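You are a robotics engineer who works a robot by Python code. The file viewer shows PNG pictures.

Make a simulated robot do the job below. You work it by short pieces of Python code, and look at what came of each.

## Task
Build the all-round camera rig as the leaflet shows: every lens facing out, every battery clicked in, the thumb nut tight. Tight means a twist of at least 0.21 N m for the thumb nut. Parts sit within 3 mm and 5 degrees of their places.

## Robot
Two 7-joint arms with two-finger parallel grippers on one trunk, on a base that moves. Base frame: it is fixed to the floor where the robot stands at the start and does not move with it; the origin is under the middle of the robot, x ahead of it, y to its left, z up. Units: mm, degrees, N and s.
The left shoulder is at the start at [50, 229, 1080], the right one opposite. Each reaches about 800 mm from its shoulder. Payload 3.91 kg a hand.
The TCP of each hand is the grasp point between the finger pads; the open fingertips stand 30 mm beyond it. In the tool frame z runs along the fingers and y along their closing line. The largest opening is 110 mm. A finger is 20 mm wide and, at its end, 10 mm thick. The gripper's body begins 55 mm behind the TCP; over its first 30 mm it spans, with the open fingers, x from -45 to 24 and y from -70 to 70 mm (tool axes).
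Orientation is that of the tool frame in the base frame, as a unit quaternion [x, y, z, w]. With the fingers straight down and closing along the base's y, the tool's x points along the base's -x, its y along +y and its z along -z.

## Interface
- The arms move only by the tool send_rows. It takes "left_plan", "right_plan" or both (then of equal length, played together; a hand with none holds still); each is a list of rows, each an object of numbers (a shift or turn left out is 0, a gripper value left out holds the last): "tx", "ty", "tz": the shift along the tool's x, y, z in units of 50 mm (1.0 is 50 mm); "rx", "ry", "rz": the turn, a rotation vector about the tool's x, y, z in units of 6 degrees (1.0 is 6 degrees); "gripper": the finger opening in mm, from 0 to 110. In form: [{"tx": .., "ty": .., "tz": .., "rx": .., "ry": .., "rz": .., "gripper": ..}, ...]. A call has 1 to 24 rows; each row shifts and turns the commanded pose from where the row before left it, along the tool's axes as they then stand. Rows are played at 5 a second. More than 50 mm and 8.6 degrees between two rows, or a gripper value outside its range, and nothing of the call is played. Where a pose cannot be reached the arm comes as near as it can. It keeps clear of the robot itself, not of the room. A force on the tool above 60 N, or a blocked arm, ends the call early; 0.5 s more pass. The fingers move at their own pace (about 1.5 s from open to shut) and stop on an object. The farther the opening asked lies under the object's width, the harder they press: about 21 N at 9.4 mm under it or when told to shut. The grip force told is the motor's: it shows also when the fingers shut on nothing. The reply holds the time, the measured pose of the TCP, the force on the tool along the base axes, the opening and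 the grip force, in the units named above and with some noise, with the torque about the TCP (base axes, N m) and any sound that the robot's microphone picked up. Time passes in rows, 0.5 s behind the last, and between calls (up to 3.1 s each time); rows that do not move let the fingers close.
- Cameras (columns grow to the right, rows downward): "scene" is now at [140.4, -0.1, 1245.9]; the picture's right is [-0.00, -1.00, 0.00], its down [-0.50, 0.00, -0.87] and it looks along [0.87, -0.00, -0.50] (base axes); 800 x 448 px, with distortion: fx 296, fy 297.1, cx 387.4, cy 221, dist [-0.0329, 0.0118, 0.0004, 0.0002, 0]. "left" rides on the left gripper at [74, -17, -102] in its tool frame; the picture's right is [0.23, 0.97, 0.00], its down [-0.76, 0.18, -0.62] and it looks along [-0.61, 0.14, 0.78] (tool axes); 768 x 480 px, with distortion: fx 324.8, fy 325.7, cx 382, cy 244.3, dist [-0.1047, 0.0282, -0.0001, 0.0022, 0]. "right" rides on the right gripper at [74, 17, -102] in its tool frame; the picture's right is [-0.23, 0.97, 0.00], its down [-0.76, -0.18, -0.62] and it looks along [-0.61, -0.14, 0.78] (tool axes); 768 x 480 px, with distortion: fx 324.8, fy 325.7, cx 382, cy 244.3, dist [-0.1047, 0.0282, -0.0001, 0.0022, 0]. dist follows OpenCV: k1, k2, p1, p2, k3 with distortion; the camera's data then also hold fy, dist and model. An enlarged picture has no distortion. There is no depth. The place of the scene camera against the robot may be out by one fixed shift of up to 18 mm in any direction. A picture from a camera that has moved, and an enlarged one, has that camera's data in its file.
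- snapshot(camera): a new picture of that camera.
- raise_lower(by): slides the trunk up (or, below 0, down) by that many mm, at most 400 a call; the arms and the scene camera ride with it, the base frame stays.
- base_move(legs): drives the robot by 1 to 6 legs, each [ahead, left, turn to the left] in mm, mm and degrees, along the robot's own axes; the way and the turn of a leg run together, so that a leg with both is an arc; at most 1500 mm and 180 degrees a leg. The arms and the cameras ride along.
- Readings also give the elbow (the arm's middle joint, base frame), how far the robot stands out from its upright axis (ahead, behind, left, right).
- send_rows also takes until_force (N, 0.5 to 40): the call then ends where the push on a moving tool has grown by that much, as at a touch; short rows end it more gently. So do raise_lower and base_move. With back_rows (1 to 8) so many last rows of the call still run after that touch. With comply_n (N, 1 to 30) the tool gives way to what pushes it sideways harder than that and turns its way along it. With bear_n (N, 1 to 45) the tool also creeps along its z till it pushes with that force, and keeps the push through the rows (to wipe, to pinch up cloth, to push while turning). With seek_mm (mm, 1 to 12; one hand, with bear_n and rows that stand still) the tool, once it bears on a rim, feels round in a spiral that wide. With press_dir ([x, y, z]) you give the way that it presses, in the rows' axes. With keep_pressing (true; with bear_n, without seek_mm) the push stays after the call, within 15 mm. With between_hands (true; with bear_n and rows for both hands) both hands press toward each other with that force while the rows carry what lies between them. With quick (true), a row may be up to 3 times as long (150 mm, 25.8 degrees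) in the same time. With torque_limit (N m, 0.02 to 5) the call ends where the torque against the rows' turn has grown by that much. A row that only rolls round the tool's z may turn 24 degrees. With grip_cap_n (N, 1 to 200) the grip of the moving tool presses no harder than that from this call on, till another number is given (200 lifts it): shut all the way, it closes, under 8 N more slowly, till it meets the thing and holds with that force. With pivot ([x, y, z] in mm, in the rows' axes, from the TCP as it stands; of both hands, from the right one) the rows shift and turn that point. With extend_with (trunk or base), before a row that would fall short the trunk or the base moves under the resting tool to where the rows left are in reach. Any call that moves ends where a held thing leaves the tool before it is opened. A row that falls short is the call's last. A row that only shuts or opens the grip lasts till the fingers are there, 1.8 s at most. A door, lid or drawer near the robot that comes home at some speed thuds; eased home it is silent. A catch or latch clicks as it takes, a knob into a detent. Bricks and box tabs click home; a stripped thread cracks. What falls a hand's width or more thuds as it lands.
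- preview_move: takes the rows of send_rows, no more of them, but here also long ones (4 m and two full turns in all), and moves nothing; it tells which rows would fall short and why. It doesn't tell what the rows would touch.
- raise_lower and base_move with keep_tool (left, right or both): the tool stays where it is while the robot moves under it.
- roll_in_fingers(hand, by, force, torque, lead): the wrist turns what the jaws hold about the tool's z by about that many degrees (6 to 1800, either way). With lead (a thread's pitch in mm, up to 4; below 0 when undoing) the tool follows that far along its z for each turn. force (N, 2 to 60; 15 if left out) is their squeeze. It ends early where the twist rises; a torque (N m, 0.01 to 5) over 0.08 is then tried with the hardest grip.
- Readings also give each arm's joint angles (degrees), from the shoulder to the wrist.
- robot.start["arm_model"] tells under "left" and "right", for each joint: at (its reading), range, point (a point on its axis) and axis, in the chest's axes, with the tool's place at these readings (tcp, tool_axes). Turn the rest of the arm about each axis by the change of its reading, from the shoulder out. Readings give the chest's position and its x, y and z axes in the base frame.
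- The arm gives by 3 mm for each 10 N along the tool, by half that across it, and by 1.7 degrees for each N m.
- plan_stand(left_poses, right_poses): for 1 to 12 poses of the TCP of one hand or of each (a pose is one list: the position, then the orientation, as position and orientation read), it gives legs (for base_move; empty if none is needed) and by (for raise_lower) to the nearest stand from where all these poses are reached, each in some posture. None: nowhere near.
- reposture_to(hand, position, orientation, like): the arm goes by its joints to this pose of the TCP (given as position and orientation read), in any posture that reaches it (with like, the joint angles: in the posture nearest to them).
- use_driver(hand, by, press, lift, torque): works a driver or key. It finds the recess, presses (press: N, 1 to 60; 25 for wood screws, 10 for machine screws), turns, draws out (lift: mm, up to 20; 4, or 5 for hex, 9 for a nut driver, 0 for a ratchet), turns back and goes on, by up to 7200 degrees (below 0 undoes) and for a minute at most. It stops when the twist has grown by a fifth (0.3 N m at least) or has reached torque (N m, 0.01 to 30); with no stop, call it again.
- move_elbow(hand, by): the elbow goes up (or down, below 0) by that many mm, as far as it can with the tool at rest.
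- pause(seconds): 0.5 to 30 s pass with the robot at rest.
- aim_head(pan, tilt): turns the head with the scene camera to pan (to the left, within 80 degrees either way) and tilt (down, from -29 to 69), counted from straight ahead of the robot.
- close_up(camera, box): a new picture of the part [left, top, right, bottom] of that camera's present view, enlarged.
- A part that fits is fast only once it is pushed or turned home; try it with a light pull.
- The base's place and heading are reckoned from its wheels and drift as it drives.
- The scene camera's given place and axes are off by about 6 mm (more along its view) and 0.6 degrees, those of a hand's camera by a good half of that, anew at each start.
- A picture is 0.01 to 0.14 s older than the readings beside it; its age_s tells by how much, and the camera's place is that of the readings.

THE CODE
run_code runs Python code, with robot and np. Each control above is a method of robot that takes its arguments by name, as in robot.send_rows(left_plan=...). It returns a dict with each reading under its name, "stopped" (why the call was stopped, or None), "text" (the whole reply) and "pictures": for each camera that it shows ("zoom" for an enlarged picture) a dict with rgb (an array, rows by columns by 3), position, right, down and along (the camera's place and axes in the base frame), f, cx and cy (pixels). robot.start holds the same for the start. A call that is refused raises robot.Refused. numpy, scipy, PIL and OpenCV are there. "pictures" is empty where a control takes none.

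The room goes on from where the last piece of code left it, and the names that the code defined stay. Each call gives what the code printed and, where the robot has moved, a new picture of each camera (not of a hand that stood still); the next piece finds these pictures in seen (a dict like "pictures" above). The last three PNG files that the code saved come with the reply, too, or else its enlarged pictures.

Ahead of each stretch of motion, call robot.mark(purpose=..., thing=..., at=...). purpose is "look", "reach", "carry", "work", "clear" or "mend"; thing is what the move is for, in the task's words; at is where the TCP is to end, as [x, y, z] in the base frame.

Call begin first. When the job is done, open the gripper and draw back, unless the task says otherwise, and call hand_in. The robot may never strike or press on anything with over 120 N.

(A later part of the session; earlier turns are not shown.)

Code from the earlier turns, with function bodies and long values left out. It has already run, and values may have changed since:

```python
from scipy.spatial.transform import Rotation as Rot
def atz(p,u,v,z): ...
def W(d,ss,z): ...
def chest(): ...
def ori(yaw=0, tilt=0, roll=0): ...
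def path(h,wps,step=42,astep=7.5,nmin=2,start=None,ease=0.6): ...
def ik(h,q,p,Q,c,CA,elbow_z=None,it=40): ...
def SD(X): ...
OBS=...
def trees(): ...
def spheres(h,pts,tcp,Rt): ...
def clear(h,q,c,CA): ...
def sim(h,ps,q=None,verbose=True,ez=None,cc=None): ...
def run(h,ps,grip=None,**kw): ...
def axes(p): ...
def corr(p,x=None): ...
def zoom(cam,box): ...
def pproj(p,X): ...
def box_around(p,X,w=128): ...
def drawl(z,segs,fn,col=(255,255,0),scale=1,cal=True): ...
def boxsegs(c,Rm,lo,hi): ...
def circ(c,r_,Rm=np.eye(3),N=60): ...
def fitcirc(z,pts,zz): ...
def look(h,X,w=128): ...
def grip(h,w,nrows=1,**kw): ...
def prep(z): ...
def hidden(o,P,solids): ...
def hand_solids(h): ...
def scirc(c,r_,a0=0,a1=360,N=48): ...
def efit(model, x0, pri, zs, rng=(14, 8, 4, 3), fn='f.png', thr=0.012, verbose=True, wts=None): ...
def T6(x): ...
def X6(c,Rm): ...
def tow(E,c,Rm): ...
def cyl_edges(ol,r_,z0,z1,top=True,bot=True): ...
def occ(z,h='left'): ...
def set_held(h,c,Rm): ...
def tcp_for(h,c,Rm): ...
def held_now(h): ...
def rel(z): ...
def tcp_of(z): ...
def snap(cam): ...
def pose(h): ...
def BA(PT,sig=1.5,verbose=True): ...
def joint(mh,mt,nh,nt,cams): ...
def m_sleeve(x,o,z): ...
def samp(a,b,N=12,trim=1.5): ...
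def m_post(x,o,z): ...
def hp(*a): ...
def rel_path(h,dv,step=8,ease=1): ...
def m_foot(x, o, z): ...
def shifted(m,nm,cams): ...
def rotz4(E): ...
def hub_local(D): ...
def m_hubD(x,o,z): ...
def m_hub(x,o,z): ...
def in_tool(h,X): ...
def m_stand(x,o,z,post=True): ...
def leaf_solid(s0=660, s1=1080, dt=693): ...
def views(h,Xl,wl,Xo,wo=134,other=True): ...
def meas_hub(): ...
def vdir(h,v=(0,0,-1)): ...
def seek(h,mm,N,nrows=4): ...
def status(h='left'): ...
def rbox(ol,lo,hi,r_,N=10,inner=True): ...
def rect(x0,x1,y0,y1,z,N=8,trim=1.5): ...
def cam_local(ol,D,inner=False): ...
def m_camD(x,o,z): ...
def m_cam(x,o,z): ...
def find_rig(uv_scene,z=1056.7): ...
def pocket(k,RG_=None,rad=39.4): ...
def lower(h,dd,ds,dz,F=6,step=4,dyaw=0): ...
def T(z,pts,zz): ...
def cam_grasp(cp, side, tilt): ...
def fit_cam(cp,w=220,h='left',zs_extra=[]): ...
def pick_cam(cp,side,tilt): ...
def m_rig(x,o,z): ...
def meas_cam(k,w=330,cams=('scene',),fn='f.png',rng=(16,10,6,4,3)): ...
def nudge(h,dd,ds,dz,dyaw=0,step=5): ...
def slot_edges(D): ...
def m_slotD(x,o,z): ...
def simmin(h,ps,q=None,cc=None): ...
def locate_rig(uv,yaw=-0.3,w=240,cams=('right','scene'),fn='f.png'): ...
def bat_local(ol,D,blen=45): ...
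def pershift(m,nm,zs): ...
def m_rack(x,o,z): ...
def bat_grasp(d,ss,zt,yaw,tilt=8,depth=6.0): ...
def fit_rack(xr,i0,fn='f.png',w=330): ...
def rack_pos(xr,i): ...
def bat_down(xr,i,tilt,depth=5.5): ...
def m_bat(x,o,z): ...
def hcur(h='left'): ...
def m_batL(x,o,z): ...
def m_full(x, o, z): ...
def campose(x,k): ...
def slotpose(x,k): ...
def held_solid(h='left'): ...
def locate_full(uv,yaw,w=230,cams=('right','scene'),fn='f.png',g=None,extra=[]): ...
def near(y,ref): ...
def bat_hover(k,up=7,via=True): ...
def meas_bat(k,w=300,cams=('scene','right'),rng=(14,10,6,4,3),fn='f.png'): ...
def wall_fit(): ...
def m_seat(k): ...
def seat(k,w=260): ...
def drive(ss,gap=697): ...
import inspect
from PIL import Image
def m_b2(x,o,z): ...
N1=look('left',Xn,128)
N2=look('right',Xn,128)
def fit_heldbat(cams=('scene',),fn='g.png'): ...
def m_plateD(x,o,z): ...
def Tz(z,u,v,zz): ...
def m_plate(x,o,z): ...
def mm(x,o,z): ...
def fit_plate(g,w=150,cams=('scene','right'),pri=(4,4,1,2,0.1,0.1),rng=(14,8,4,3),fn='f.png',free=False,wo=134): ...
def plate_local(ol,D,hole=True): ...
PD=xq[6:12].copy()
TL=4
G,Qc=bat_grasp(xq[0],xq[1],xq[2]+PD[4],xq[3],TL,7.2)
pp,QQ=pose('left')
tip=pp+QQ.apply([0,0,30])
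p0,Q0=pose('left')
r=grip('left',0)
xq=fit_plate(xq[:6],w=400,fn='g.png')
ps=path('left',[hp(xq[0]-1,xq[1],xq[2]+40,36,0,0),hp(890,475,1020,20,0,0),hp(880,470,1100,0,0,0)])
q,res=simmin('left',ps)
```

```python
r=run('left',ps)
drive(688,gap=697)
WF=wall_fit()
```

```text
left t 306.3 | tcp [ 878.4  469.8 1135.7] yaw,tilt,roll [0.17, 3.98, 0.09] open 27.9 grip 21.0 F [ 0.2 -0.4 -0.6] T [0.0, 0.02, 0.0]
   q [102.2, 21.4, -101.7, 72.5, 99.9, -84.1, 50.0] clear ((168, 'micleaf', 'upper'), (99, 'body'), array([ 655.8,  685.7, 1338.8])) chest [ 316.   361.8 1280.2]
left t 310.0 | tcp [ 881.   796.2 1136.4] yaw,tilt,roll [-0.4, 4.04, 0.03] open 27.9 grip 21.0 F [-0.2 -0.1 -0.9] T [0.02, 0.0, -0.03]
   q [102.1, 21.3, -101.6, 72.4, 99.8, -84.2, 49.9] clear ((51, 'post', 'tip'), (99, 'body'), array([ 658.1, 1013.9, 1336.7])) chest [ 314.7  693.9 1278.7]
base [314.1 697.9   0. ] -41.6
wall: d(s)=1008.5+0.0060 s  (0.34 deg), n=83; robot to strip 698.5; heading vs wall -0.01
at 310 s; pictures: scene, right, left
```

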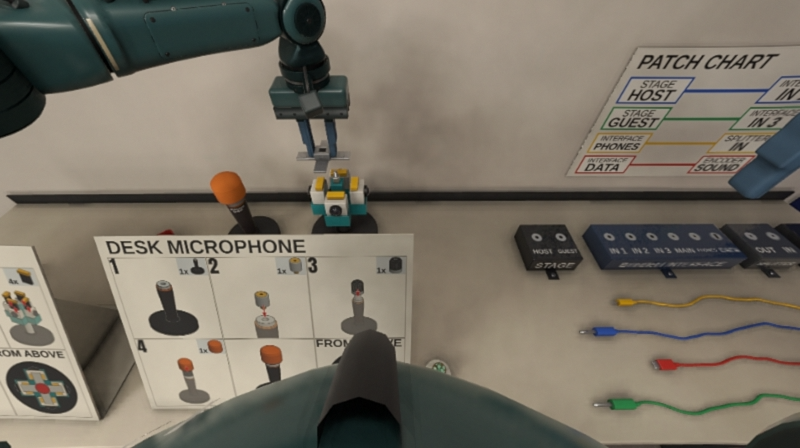

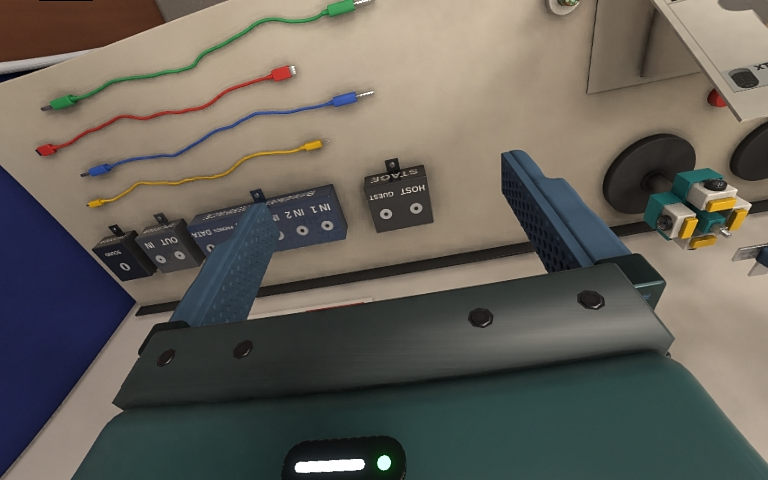

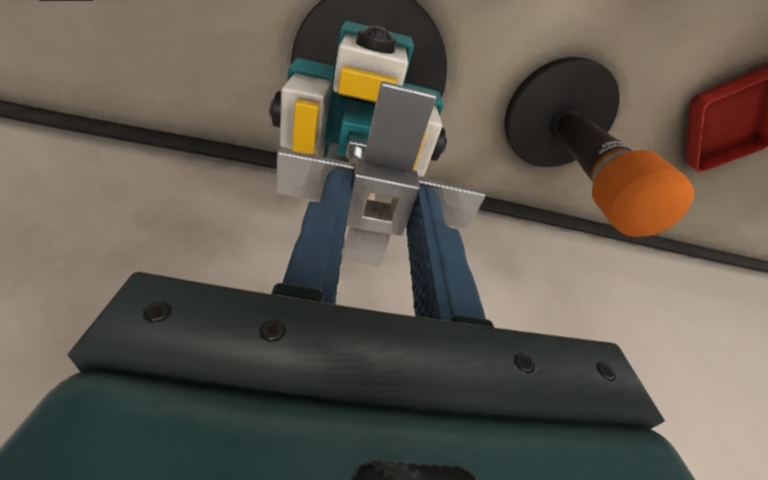

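```python
h0=held_now('left'); print(h0)
def plate_solids():
    h0=held_now('left'); c,Rm=T6(h0); L,w,t,b,hb,hh=PD
    return [(c,Rm,(-L-1,-w-1,-t-1),(L+1,w+1,1)),(c,Rm,(-w-1,-L-1,-t-1),(w+1,L+1,1)),(c,Rm,(-b-1,-b-1,-t-1),(b+1,b+1,hb+1))]
RF=locate_full((354,163),-0.4,extra=plate_solids())[:16]
print(RF[:4])
xq=fit_plate(h0,w=380,cams=('scene',),pri=(1,1,1,1,2,2),rng=(8,5,3),fn='g.png')
print(xq[:6]-h0)
```

```text
[ 883.4  796.2 1102.6   -0.4   -0.3   -0.2]
fit [895.5, 781.85, 958.33, -0.36, -0.22, 0.26, 0.03, -0.09, -0.23, -0.06, -0.2, 0.36, 0.01, -0.16, -0.16, 0.21, -0.29, -1.67, 3.54, -1.79, 1.22, 0.93] +- [0.17, 0.08, 0.43, 0.1, 0.41, 0.23, 0.64, 0.17, 0.28, 0.46, 0.27, 0.14, 0.54, 0.14, 0.22, 0.42, 0.54, 0.62, 0.72, 0.87, 0.22, 0.85] [(144, 0.41), (227, 0.5), (280, 0.41)]
[895.5 781.9 958.3  -0.4]
fit [883.24, 796.16, 1102.62, -0.4, -0.31, -0.33, 47.96, 10.83, 3.5, 13.84, 11.21, 6.63, -0.85, 1.59, 0.36] +- [0.28, 0.13, 0.4, 0.22, 0.34, 0.32, 0.02, 0.02, 0.02, 0.02, 0.02, 0.02, 1.37, 0.41, 1.0] [(98, 0.42), (98, 0.59)]
[-0.2 -0.   0.   0.   0.  -0.1]
at 310 s; pictures: f.png, g.png
```

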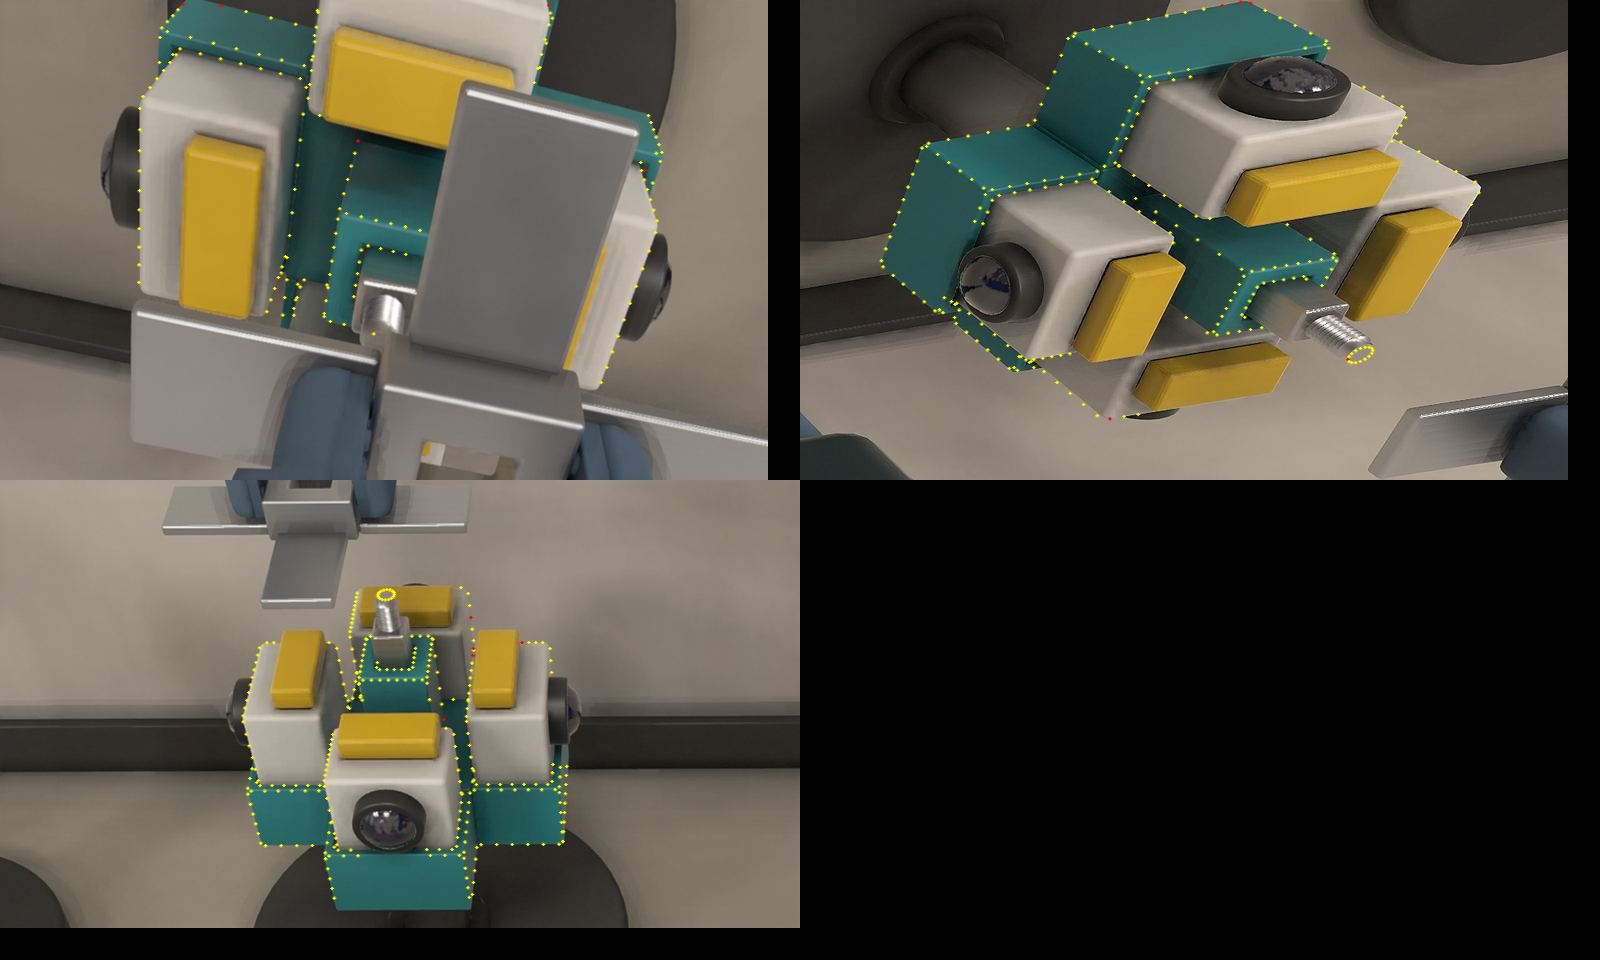

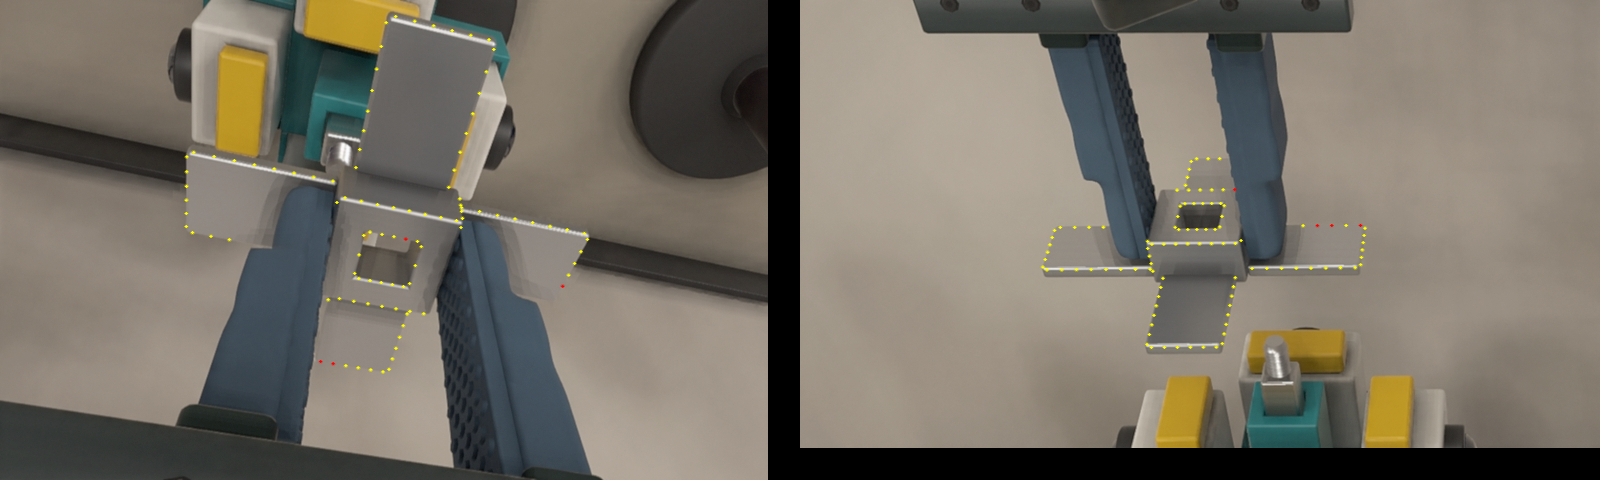

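```python
def post_local(ol,hw=5.9,hs=13.8,rs=3.9):
    # origin at the shoulder; square goes down 14, stud goes up hs
    E=[rbox(ol,(-hw,-hw,-13),(hw,hw,0),0.6,N=8,inner=True)]
    E[0]=E[0][E[0][:,2]>-12]
    E.append(cyl_edges(ol,rs,1,hs-1,top=False,bot=False))
    E.append(scirc([0,0,hs],3.1,N=16))
    so=[((-hw+.4,-hw+.4,-14),(hw-.4,hw-.4,-.4)),((-2.6,-2.6,0),(2.6,2.6,hs-.5))]
    return np.vstack(E),so
def m_post2(x,o,z):
    c,Rm=T6(np.r_[x[:4],0,0]); E,so=post_local((o-c)@Rm,x[4])
    return tow(E,c,Rm),[(c,Rm,a,b) for a,b in so]
Xs=W(RF[0],RF[1],RF[2]+85.6)
zs=[occ(look('scene',Xs,134)),occ(look('right',Xs,128))]
def mm(x,o,z):
    xx=np.array(x[:5],float)
    if z is zs[1]: xx[:3]+=x[5:8]
    return m_post2(xx,o,z)
xs=efit(mm,np.r_[RF[0]-1.8,RF[1]+1.2,RF[2]+85.6+0.9,-0.4,5.9,1.5,-2.9,2.6],(1.5,1.5,1.5,4,0.3,1,1,1),zs,rng=(6,4,3),fn='g.png')
```

```text
fit [893.31, 783.51, 1044.51, 1.3, 5.91, 1.5, -2.91, 2.49] +- [0.92, 0.23, 0.75, 1.84, 0.1, 0.67, 0.79, 0.6] [(104, 0.59), (95, 0.54)]
at 310 s; pictures: g.png
```

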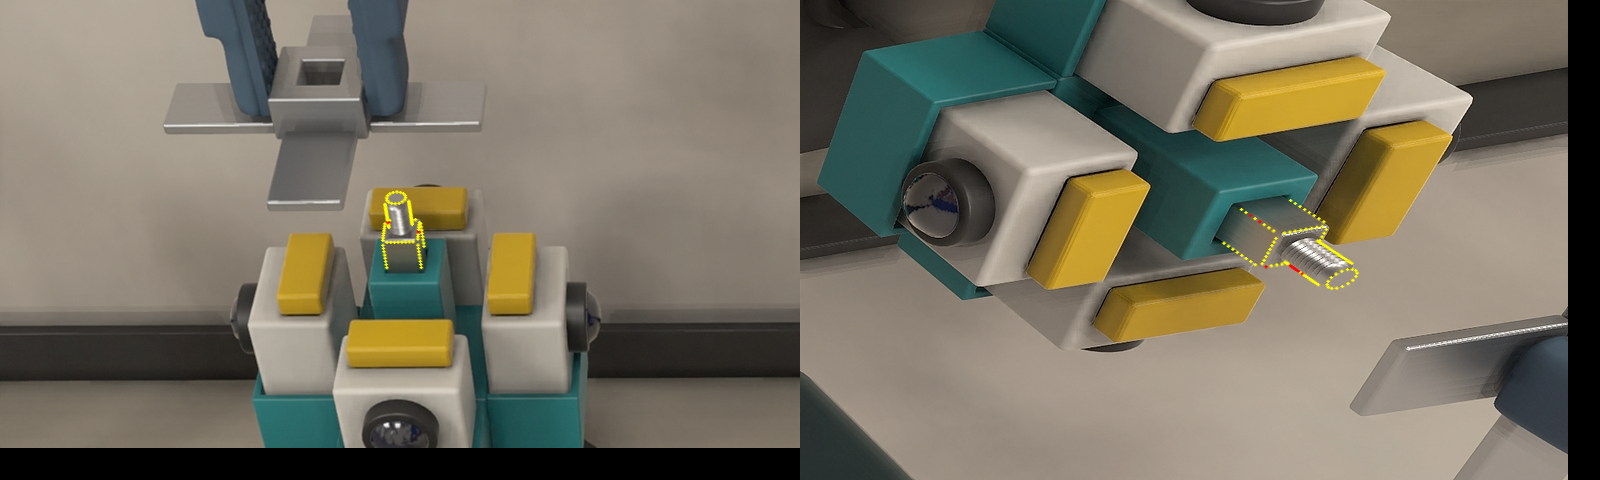

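```python
set_held('left',*T6(xq[:6]))
def meas_held(mh,pri_h,Xc,w=330,rng=(12,8,5,3),fn='f.png',extra=[]):
    h0=held_now('left')
    zs=[occ(look('left',Xc,w)),occ(look('right',Xc,128)),occ(look('scene',Xc,134))]
    for z in zs: z['occ']=list(z.get('occ',[]))+extra
    def mm(x,o,z):
        a=np.array(x[:6],float); b=np.array(x[6:22],float)
        for j in (1,2):
            if z is zs[j]: a[:3]+=x[19+3*j:22+3*j]; b[:3]+=x[19+3*j:22+3*j]
        E1,s1=mh(a,o,z); E2,s2=m_full(b,o,z)
        return np.vstack([E1,E2]),list(s1)+list(s2)
    x=efit(mm,np.r_[h0,RF[:16],SH],tuple(pri_h)+(3,3,1.5,1)+(0.2,0.2,0.3)*4+(2.5,)*6,zs,rng=rng,fn=fn,verbose=False)
    print('held',np.round(x[:6],2).tolist(),'rig',np.round(x[6:10],2).tolist(),'shifts',np.round(x[22:],1).tolist())
    return x
SH=np.array([-0.3,-1.7,3.0,-1.5,1.2,0.9])
Hh=hp(RF[0]-0.3,RF[1]+0.4,1067,0.3,0,0)
robot.mark(purpose='carry',thing='cross plate',at=(Hh[0]-W(0,0,34)).tolist())
r=run('left',path('left',[hp(RF[0]-1.5,RF[1]+2,1083,0.3,0,0),Hh],step=14))
x=meas_held(m_plate,(0.4,0.4,0.5,0.4,0.5,0.5),W(RF[0],RF[1],1040))
print('miss',x[6:8]-x[:2],'bottom above stud',x[2]-3.5-x[8]-99.4)
```

```text
left t 311.0 | tcp [ 893.1  780.2 1100. ] yaw,tilt,roll [0.05, 3.83, 0.55] open 27.9 grip 21.0 F [-0.2 -0.4  0. ] T [0.01, 0.02, -0.02]
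   q [98.0, 17.1, -102.3, 67.3, 97.7, -81.8, 49.7] clear ((12, 'post', 'tip'), (88, 'body'), array([ 667.6,  991.6, 1316.5])) chest [ 314.9  693.7 1278.7]
held [895.11, 780.55, 1066.38, 0.07, -0.07, 0.13] rig [896.18, 782.16, 957.45, -0.36] shifts [-1.1, -2.1, 4.7, -1.8, 1.0, 1.2]
miss [1.1 1.6] bottom above stud 6.036646177293591
at 311 s; pictures: scene, left, f.png
```

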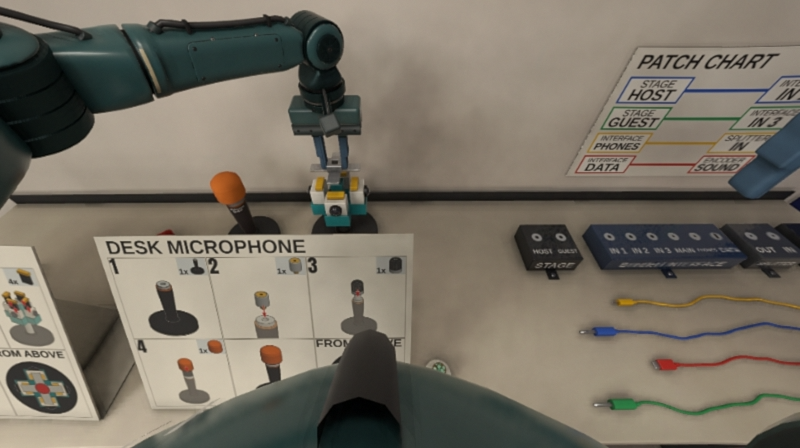

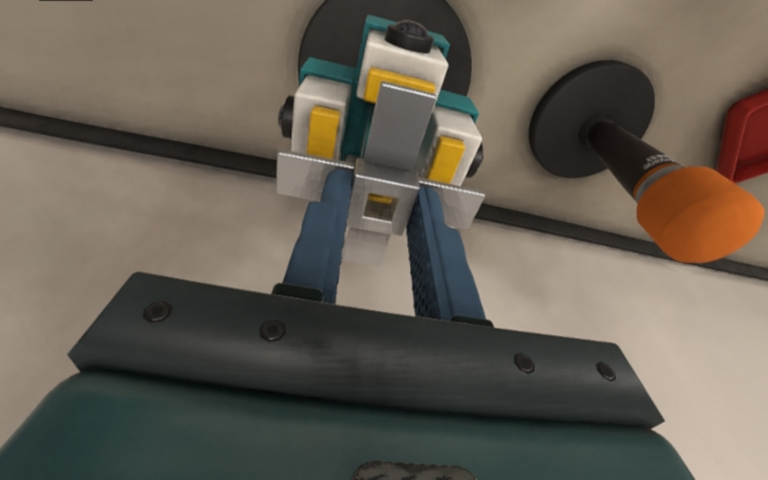

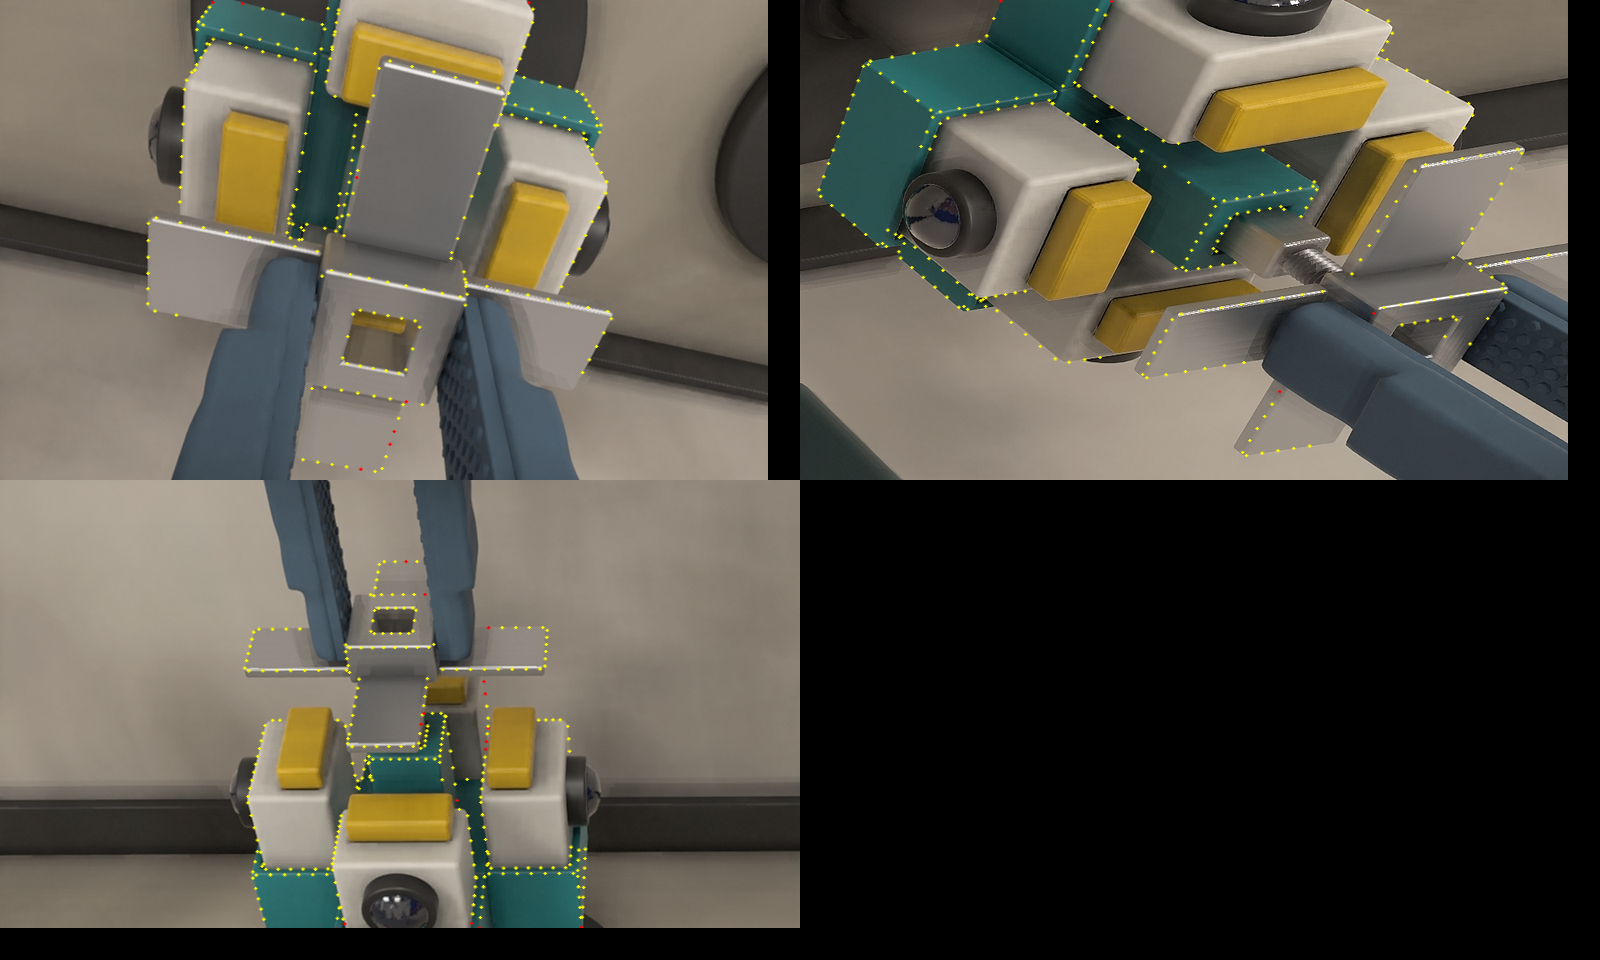

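```python
set_held('left',*T6(x[:6])); RF=x[6:22]; SH=x[22:]
r,hn=lower('left',0.7,2.0,16.5,F=4)
print(r['stopped'])
x=meas_held(m_plate,(0.4,0.4,0.5,0.4,0.5,0.5),W(RF[0],RF[1],1035))
print('miss',x[6:8]-x[:2],'bottom above shoulder',x[2]-3.5-x[8]-85.6)
```

```text
left t 312.3 | tcp [ 894.2  784.7 1083.2] yaw,tilt,roll [-0.02, 3.82, 0.43] open 27.9 grip 21.3 F [-0.3 -0.4 -0.5] T [0.01, 0.02, -0.04]
   q [96.3, 17.5, -102.7, 67.3, 96.6, -80.3, 49.5] clear ((-4, 'post', 'tip'), (87, 'body'), array([ 667.8,  993.9, 1307.4])) chest [ 314.7  693.7 1278.7]
held [896.22, 784.98, 1049.63, -0.01, -0.07, 0.01]
None
held [896.18, 784.93, 1049.69, 0.06, -0.06, 0.06] rig [896.83, 783.01, 957.3, -0.4] shifts [-1.7, -3.0, 4.9, -2.3, 0.1, 1.3]
miss [ 0.6 -1.9] bottom above shoulder 3.2894722383547617
at 312 s; pictures: scene, left, f.png
```

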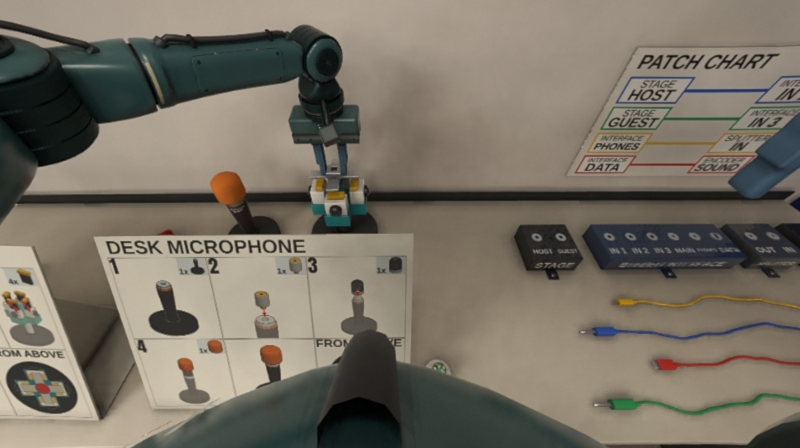

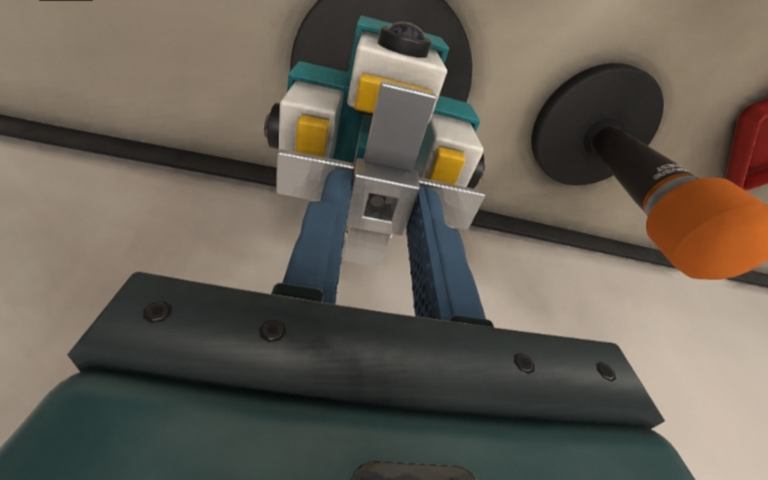

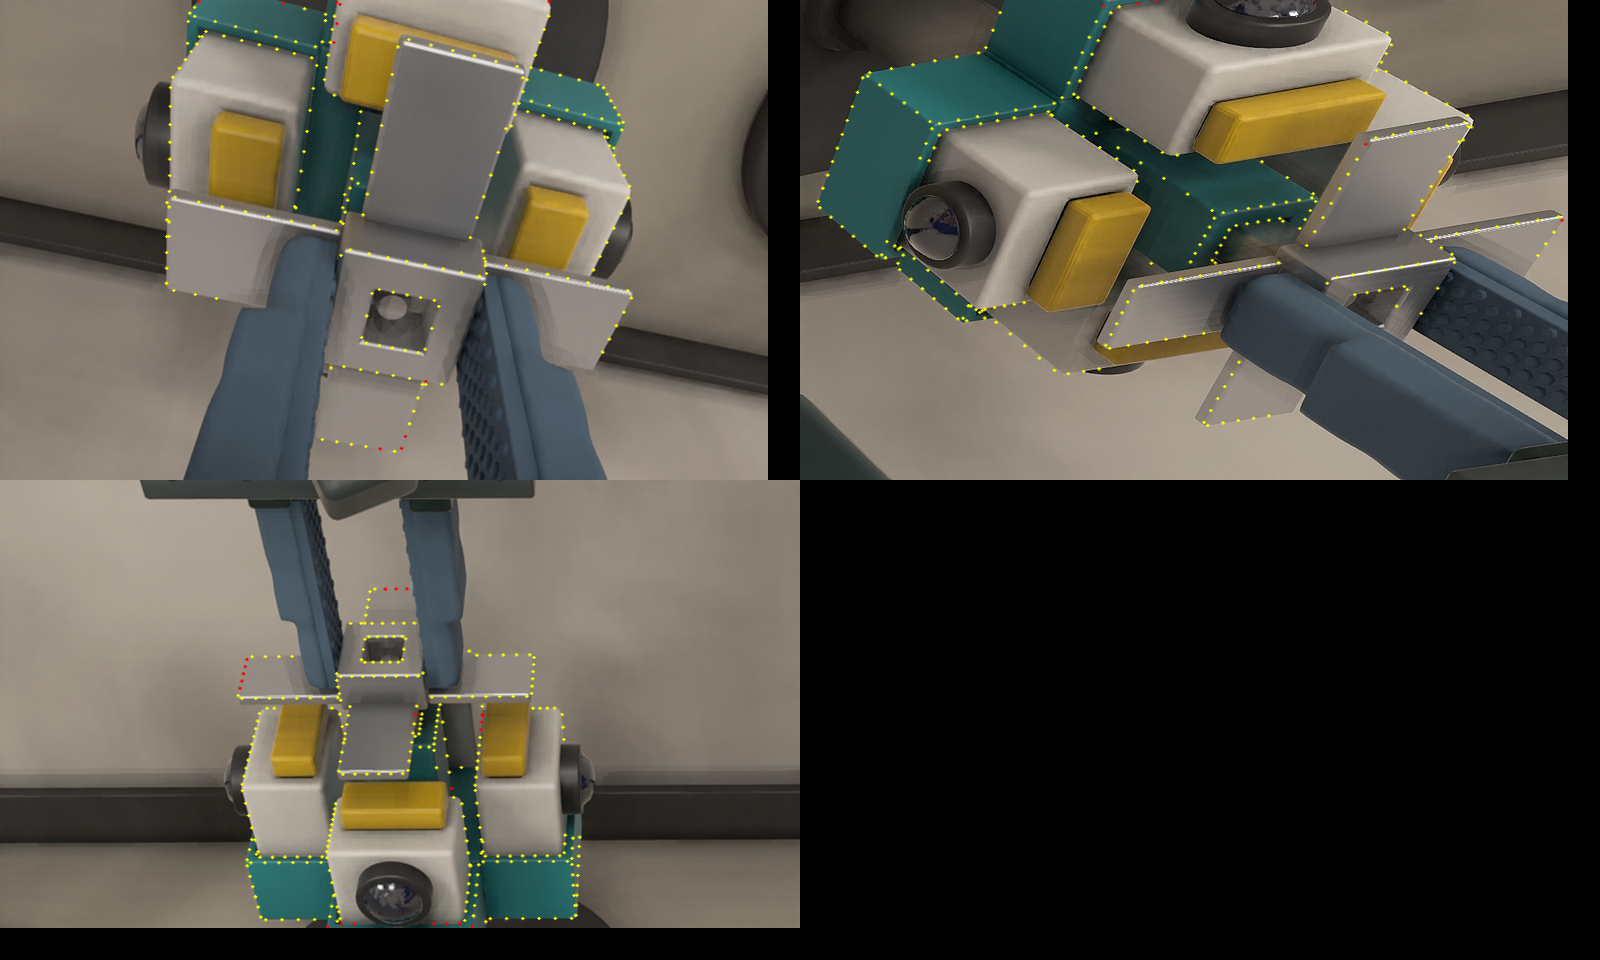

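```python
set_held('left',*T6(x[:6])); RF=x[6:22]; SH=x[22:]
z=look('left',W(RF[0],RF[1],1058),128)
zc=corr(z)
Xt=W(RF[0]-0.4,RF[1]+0.45,RF[2]+99.4)
c,Rm=T6(x[:6])
sq=[c+Rm@np.array([a,b,PD[4]]) for a,b in [(6.63,6.63),(6.63,-6.63),(-6.63,-6.63),(-6.63,6.63),(6.63,6.63)]]
drawl(z,[circ(Xt,3.1),np.array(sq)],'a.png')
Image.fromarray(z['rgb']).save('b.png')
```

```text
at 312 s; pictures: a.png, b.png
```

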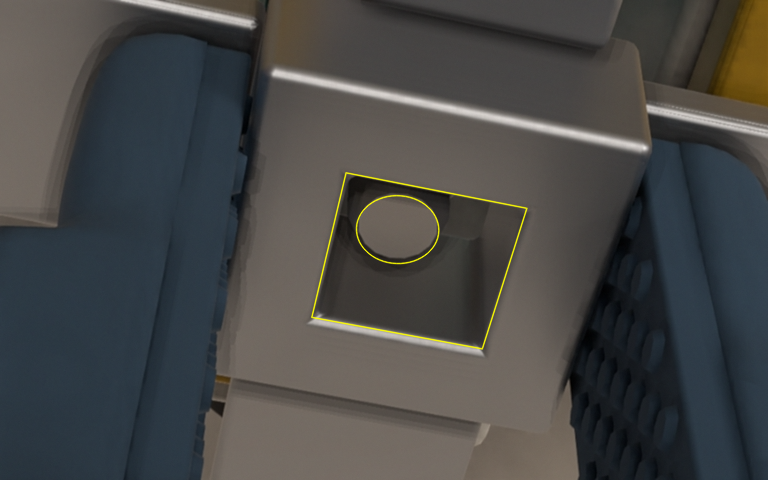

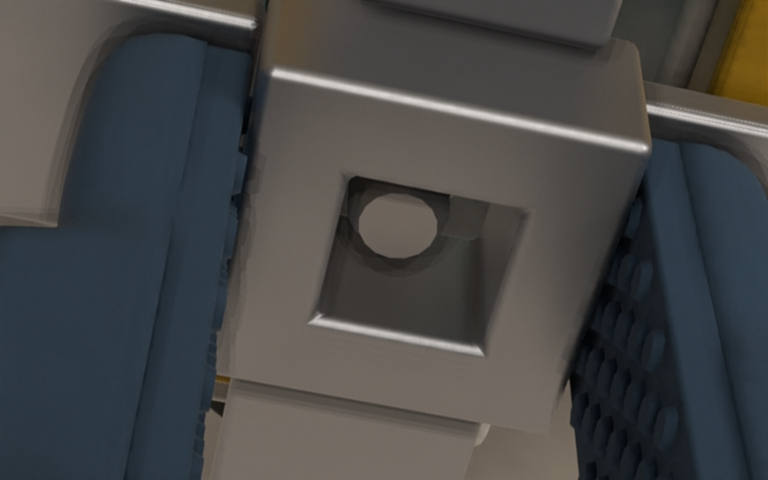

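```python
p0,Q0=pose('left')
ps=[(p0+W(0.1,-1.0,-1.0),Q0),(p0+W(0.1,-1.2,-2.5),Q0)]+[(p0+W(0.1,-1.2,-z_),Q0) for z_ in np.arange(5,26,3)]
r=run('left',ps,until_force=6)
print(r['stopped'])
x=meas_held(m_plate,(0.4,0.4,0.5,0.4,0.5,0.5),W(RF[0],RF[1],1030))
print('miss',x[6:8]-x[:2],'arm top above column top',x[2]-x[8]-71.2)
```

```text
left t 314.8 | tcp [ 893.4  781.7 1066.9] yaw,tilt,roll [0.06, 3.86, 0.52] open 27.9 grip 20.7 F [-0.6 -0.7 -0.1] T [-0.01, 0.04, 0.01]
   q [94.4, 17.1, -102.8, 66.7, 95.3, -79.0, 49.6] clear ((-11, 'post', 'tip'), (86, 'body'), array([ 668.9,  991.7, 1297.4])) chest [ 314.5  693.7 1278.6]
   >> stopped in row 9 (left hand): the force on the tool changed by as much as was asked; the commanded pose now lies on the row's line, as far along as the tool got
stopped in row 9 (left hand): the force on the tool changed by as much as was asked; the commanded pose now lies on the row's line, as far along as the tool got
held [895.36, 782.09, 1033.39, 0.11, -0.01, 0.09] rig [895.28, 781.95, 957.9, -0.36] shifts [-0.2, -2.1, 4.3, -1.1, 1.2, 0.9]
miss [-0.1 -0.1] arm top above column top 4.281468293047666
at 315 s; pictures: scene, left, f.png
```

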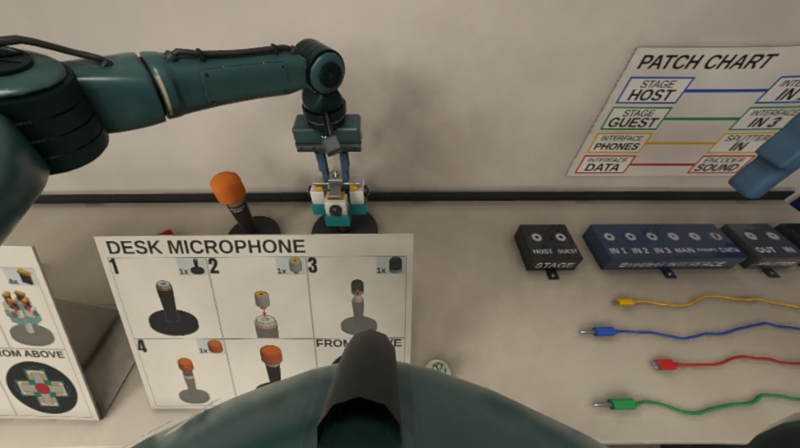

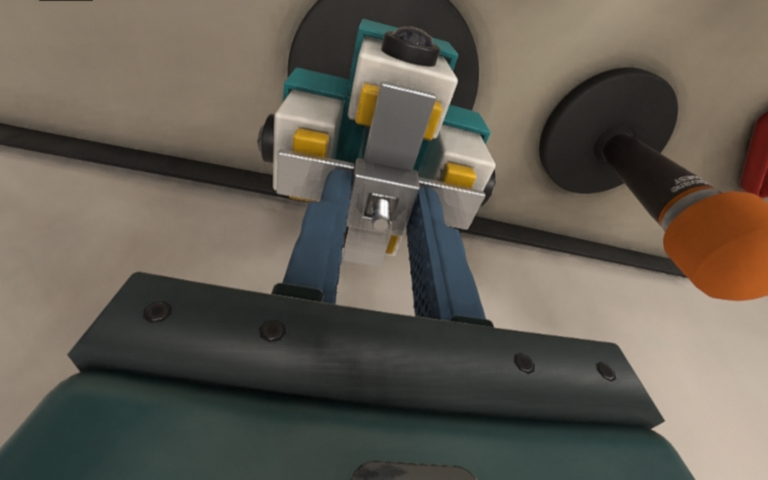

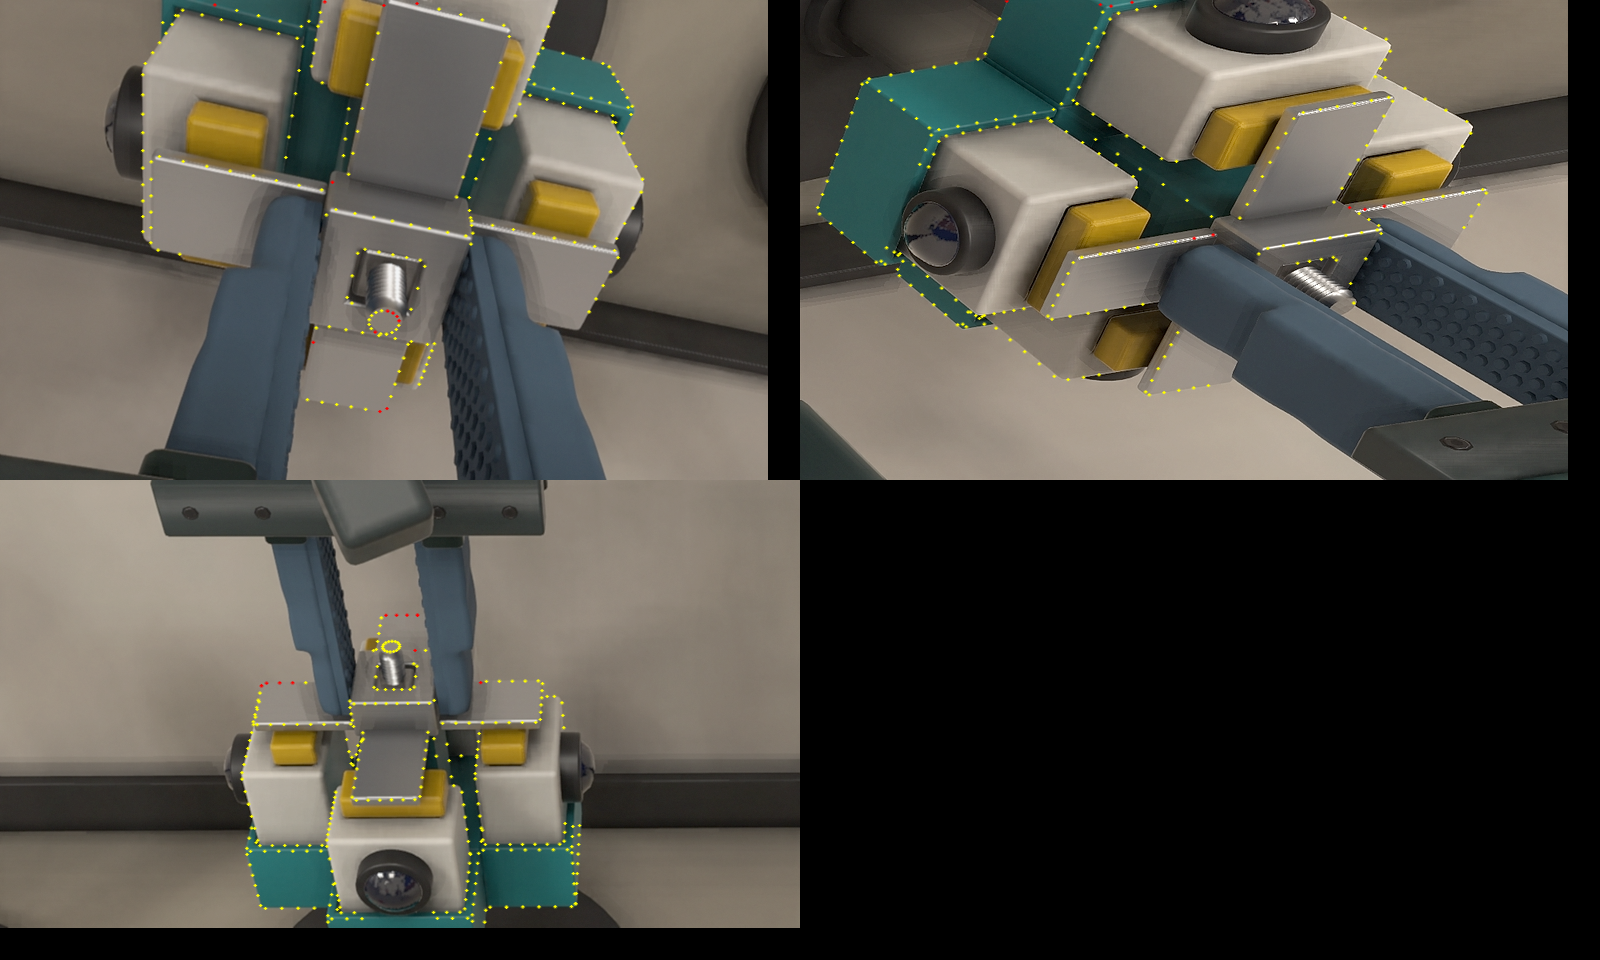

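```python
RF=x[6:22]; SH=x[22:]; PLZ=x[2]-x[8]
def nut_local(ol,R_,H):
    E=[cyl_edges(ol,R_,0.5,H-0.5,top=False,bot=True),scirc([0,0,H-0.3],R_-0.3,N=40)]
    q_=R_*0.68
    return np.vstack(E),[((-q_,-q_,0.6),(q_,q_,H-0.8))]
def m_nutD(x,o,z):
    c,Rm=T6(x[:6]); E,so=nut_local((o-c)@Rm,x[6],x[7])
    return tow(E,c,Rm),[(c,Rm,a,b) for a,b in so]
for z_ in (N1,N2): z_.pop('occ',None)
def mm(x,o,z):
    xx=np.array(x[:8],float)
    if z is N2: xx[:3]+=x[8:11]
    return m_nutD(xx,o,z)
xn=efit(mm,np.r_[767,868.5,858,0,0,0,15,17,0,-2,3],(3,3,0.7,0.01,0.05,0.05,2,4,2,2,2),[N1,N2],rng=(16,10,6,4,3))
OFF=np.array([-21.,-17.,0])
c0,CA0=chest(); print(SD(c0))
for sb in (694,620,760):
  for yw,tl,rl in ((90,0,0),(70,0,0),(110,0,0),(45,0,0),(0,0,0),(-90,0,0)):
    Qc=ori(yw,tl,rl); G=W(769,870,858+3+32)
    cc=(W(314.5,sb,1279),CA0)
    st=(W(880,sb+100,1130),ori(0,4,0))
    ps=path('left',[(G+W(45,0,160),Qc),(G+W(3,0,35),Qc),(G,Qc)],start=st)
    q,res=simmin('left',ps,cc=cc)
    print(sb,yw,tl,res)
```

```text
fit [765.27, 870.33, 858.01, 0.0, 0.0, 0.0, 16.09, 17.32, 0.03, -2.4, 2.69] +- [0.24, 0.17, 0.67, 0.01, 0.05, 0.05, 0.07, 0.36, 0.73, 1.31, 1.37] [(104, 0.32), (71, 0.48)]
[[ 314.5  693.7 1278.6]]
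694 90 0 ((-4, 'micleaf', 'fore', 17), 'wall', 94, 'err', np.float64(0.0), 'elb', [628.0, 1086.0, 1238.0], [83.0, 36.0, -117.0, 93.0, 82.0, -60.0, 151.0])
694 70 0 ((-5, 'micleaf', 'fore', 14), 'wall', 99, 'err', np.float64(0.0), 'elb', [627.0, 1087.0, 1235.0], [82.0, 36.0, -116.0, 93.0, 81.0, -60.0, 131.0])
694 110 0 ((-3, 'micleaf', 'fore', 20), 'wall', 88, 'err', np.float64(0.0), 'elb', [629.0, 1085.0, 1240.0], [84.0, 35.0, -118.0, 93.0, 82.0, -59.0, 171.0])
694 45 0 ((-7, 'micleaf', 'fore', 10), 'wall', 103, 'err', np.float64(0.0), 'elb', [625.0, 1088.0, 1232.0], [82.0, 36.0, -115.0, 93.0, 81.0, -61.0, 106.0])
694 0 0 ((-9, 'micleaf', 'fore', 7), 'wall', 116, 'err', np.float64(0.0), 'elb', [624.0, 1090.0, 1228.0], [80.0, 37.0, -113.0, 93.0, 80.0, -62.0, 61.0])
694 -90 0 ((-13, 'micleaf', 'fore', 17), 'wall', 94, 'err', np.float64(0.0), 'elb', [620.0, 1092.0, 1220.0], [78.0, 37.0, -110.0, 93.0, 78.0, -64.0, -30.0])
620 90 0 ((-14, 'micleaf', 'fore', 17), 'wall', 87, 'err', np.float64(0.0), 'elb', [594.0, 1057.0, 1241.0], [83.0, 46.0, -117.0, 93.0, 82.0, -59.0, 141.0])
620 70 0 ((-14, 'micleaf', 'fore', 14), 'wall', 93, 'err', np.float64(0.0), 'elb', [593.0, 1057.0, 1239.0], [82.0, 46.0, -116.0, 93.0, 82.0, -59.0, 121.0])
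620 110 0 ((-13, 'micleaf', 'fore', 20), 'wall', 81, 'err', np.float64(0.0), 'elb', [595.0, 1056.0, 1243.0], [83.0, 46.0, -117.0, 93.0, 82.0, -58.0, 161.0])
620 45 0 ((-15, 'micleaf', 'fore', 10), 'wall', 101, 'err', np.float64(0.0), 'elb', [592.0, 1058.0, 1237.0], [81.0, 46.0, -115.0, 93.0, 81.0, -60.0, 96.0])
620 0 0 ((-17, 'micleaf', 'fore', 9), 'wall', 108, 'err', np.float64(0.0), 'elb', [590.0, 1059.0, 1234.0], [80.0, 47.0, -113.0, 93.0, 81.0, -61.0, 51.0])
620 -90 0 ((-20, 'micleaf', 'fore', 17), 'wall', 87, 'err', np.float64(0.0), 'elb', [587.0, 1061.0, 1227.0], [78.0, 47.0, -110.0, 93.0, 79.0, -62.0, -39.0])
760 90 0 ((3, 'micleaf', 'fore', 17), 'wall', 83, 'err', np.float64(0.0), 'elb', [652.0, 1102.0, 1234.0], [83.0, 25.0, -117.0, 89.0, 83.0, -60.0, 158.0])
760 70 0 ((1, 'micleaf', 'fore', 14), 'wall', 91, 'err', np.float64(0.0), 'elb', [651.0, 1104.0, 1231.0], [82.0, 26.0, -116.0, 89.0, 82.0, -61.0, 138.0])
760 110 0 ((25, 'micleaf', 'fore', 20), 'wall', 78, 'err', np.float64(1.1), 'elb', [672.0, 1028.0, 1319.0], [101.0, 10.0, -147.0, 88.0, 111.0, -37.0, 172.0])
760 45 0 ((0, 'micleaf', 'fore', 10), 'wall', 100, 'err', np.float64(0.0), 'elb', [650.0, 1105.0, 1228.0], [81.0, 26.0, -115.0, 89.0, 82.0, -62.0, 112.0])
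760 0 0 ((-2, 'micleaf', 'fore', 6), 'wall', 119, 'err', np.float64(0.0), 'elb', [648.0, 1107.0, 1223.0], [80.0, 26.0, -113.0, 89.0, 81.0, -63.0, 67.0])
760 -90 0 ((-6, 'micleaf', 'fore', 17), 'wall', 83, 'err', np.float64(0.0), 'elb', [645.0, 1110.0, 1214.0], [78.0, 27.0, -110.0, 89.0, 79.0, -65.0, -23.0])
at 315 s; pictures: f.png
```

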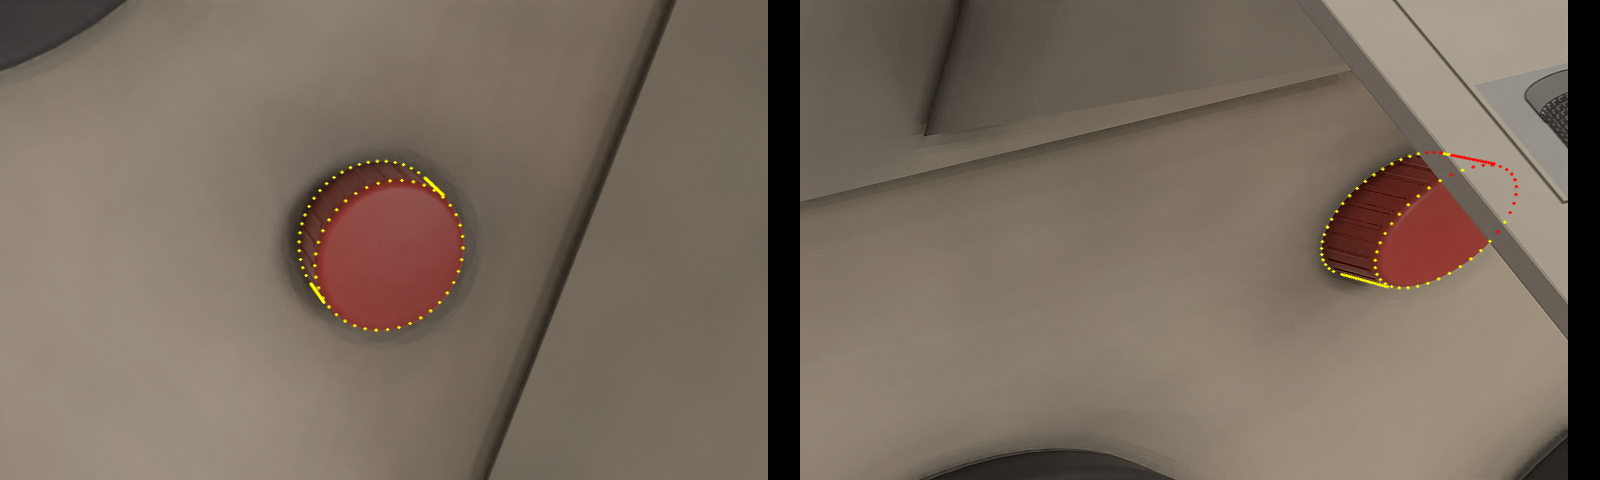

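```python
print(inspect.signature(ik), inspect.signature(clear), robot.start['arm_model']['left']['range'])
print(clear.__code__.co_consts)
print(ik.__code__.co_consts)
ND=xn[6:8].copy()
p=corr(snap('scene'))
for uv in [(95,237),(414,234)]: print(SD(atz(p,uv[0],uv[1],1123)))
v=OBS['micleaf']; top=v[v[:,2]>1122]; print(top[np.argmin(top[:,1])]+OFF,top[np.argmax(top[:,1])]+OFF, top[:,0].min(), top[:,0].max())
```

```text
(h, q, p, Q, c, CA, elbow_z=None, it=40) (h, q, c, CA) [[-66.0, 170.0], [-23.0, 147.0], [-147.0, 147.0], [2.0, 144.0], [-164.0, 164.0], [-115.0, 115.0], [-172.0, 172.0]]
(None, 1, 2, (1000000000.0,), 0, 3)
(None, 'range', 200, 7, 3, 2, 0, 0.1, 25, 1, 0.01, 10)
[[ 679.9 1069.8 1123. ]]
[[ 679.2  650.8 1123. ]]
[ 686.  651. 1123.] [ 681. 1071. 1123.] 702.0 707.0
at 315 s; pictures: none, as the robot has not moved
```

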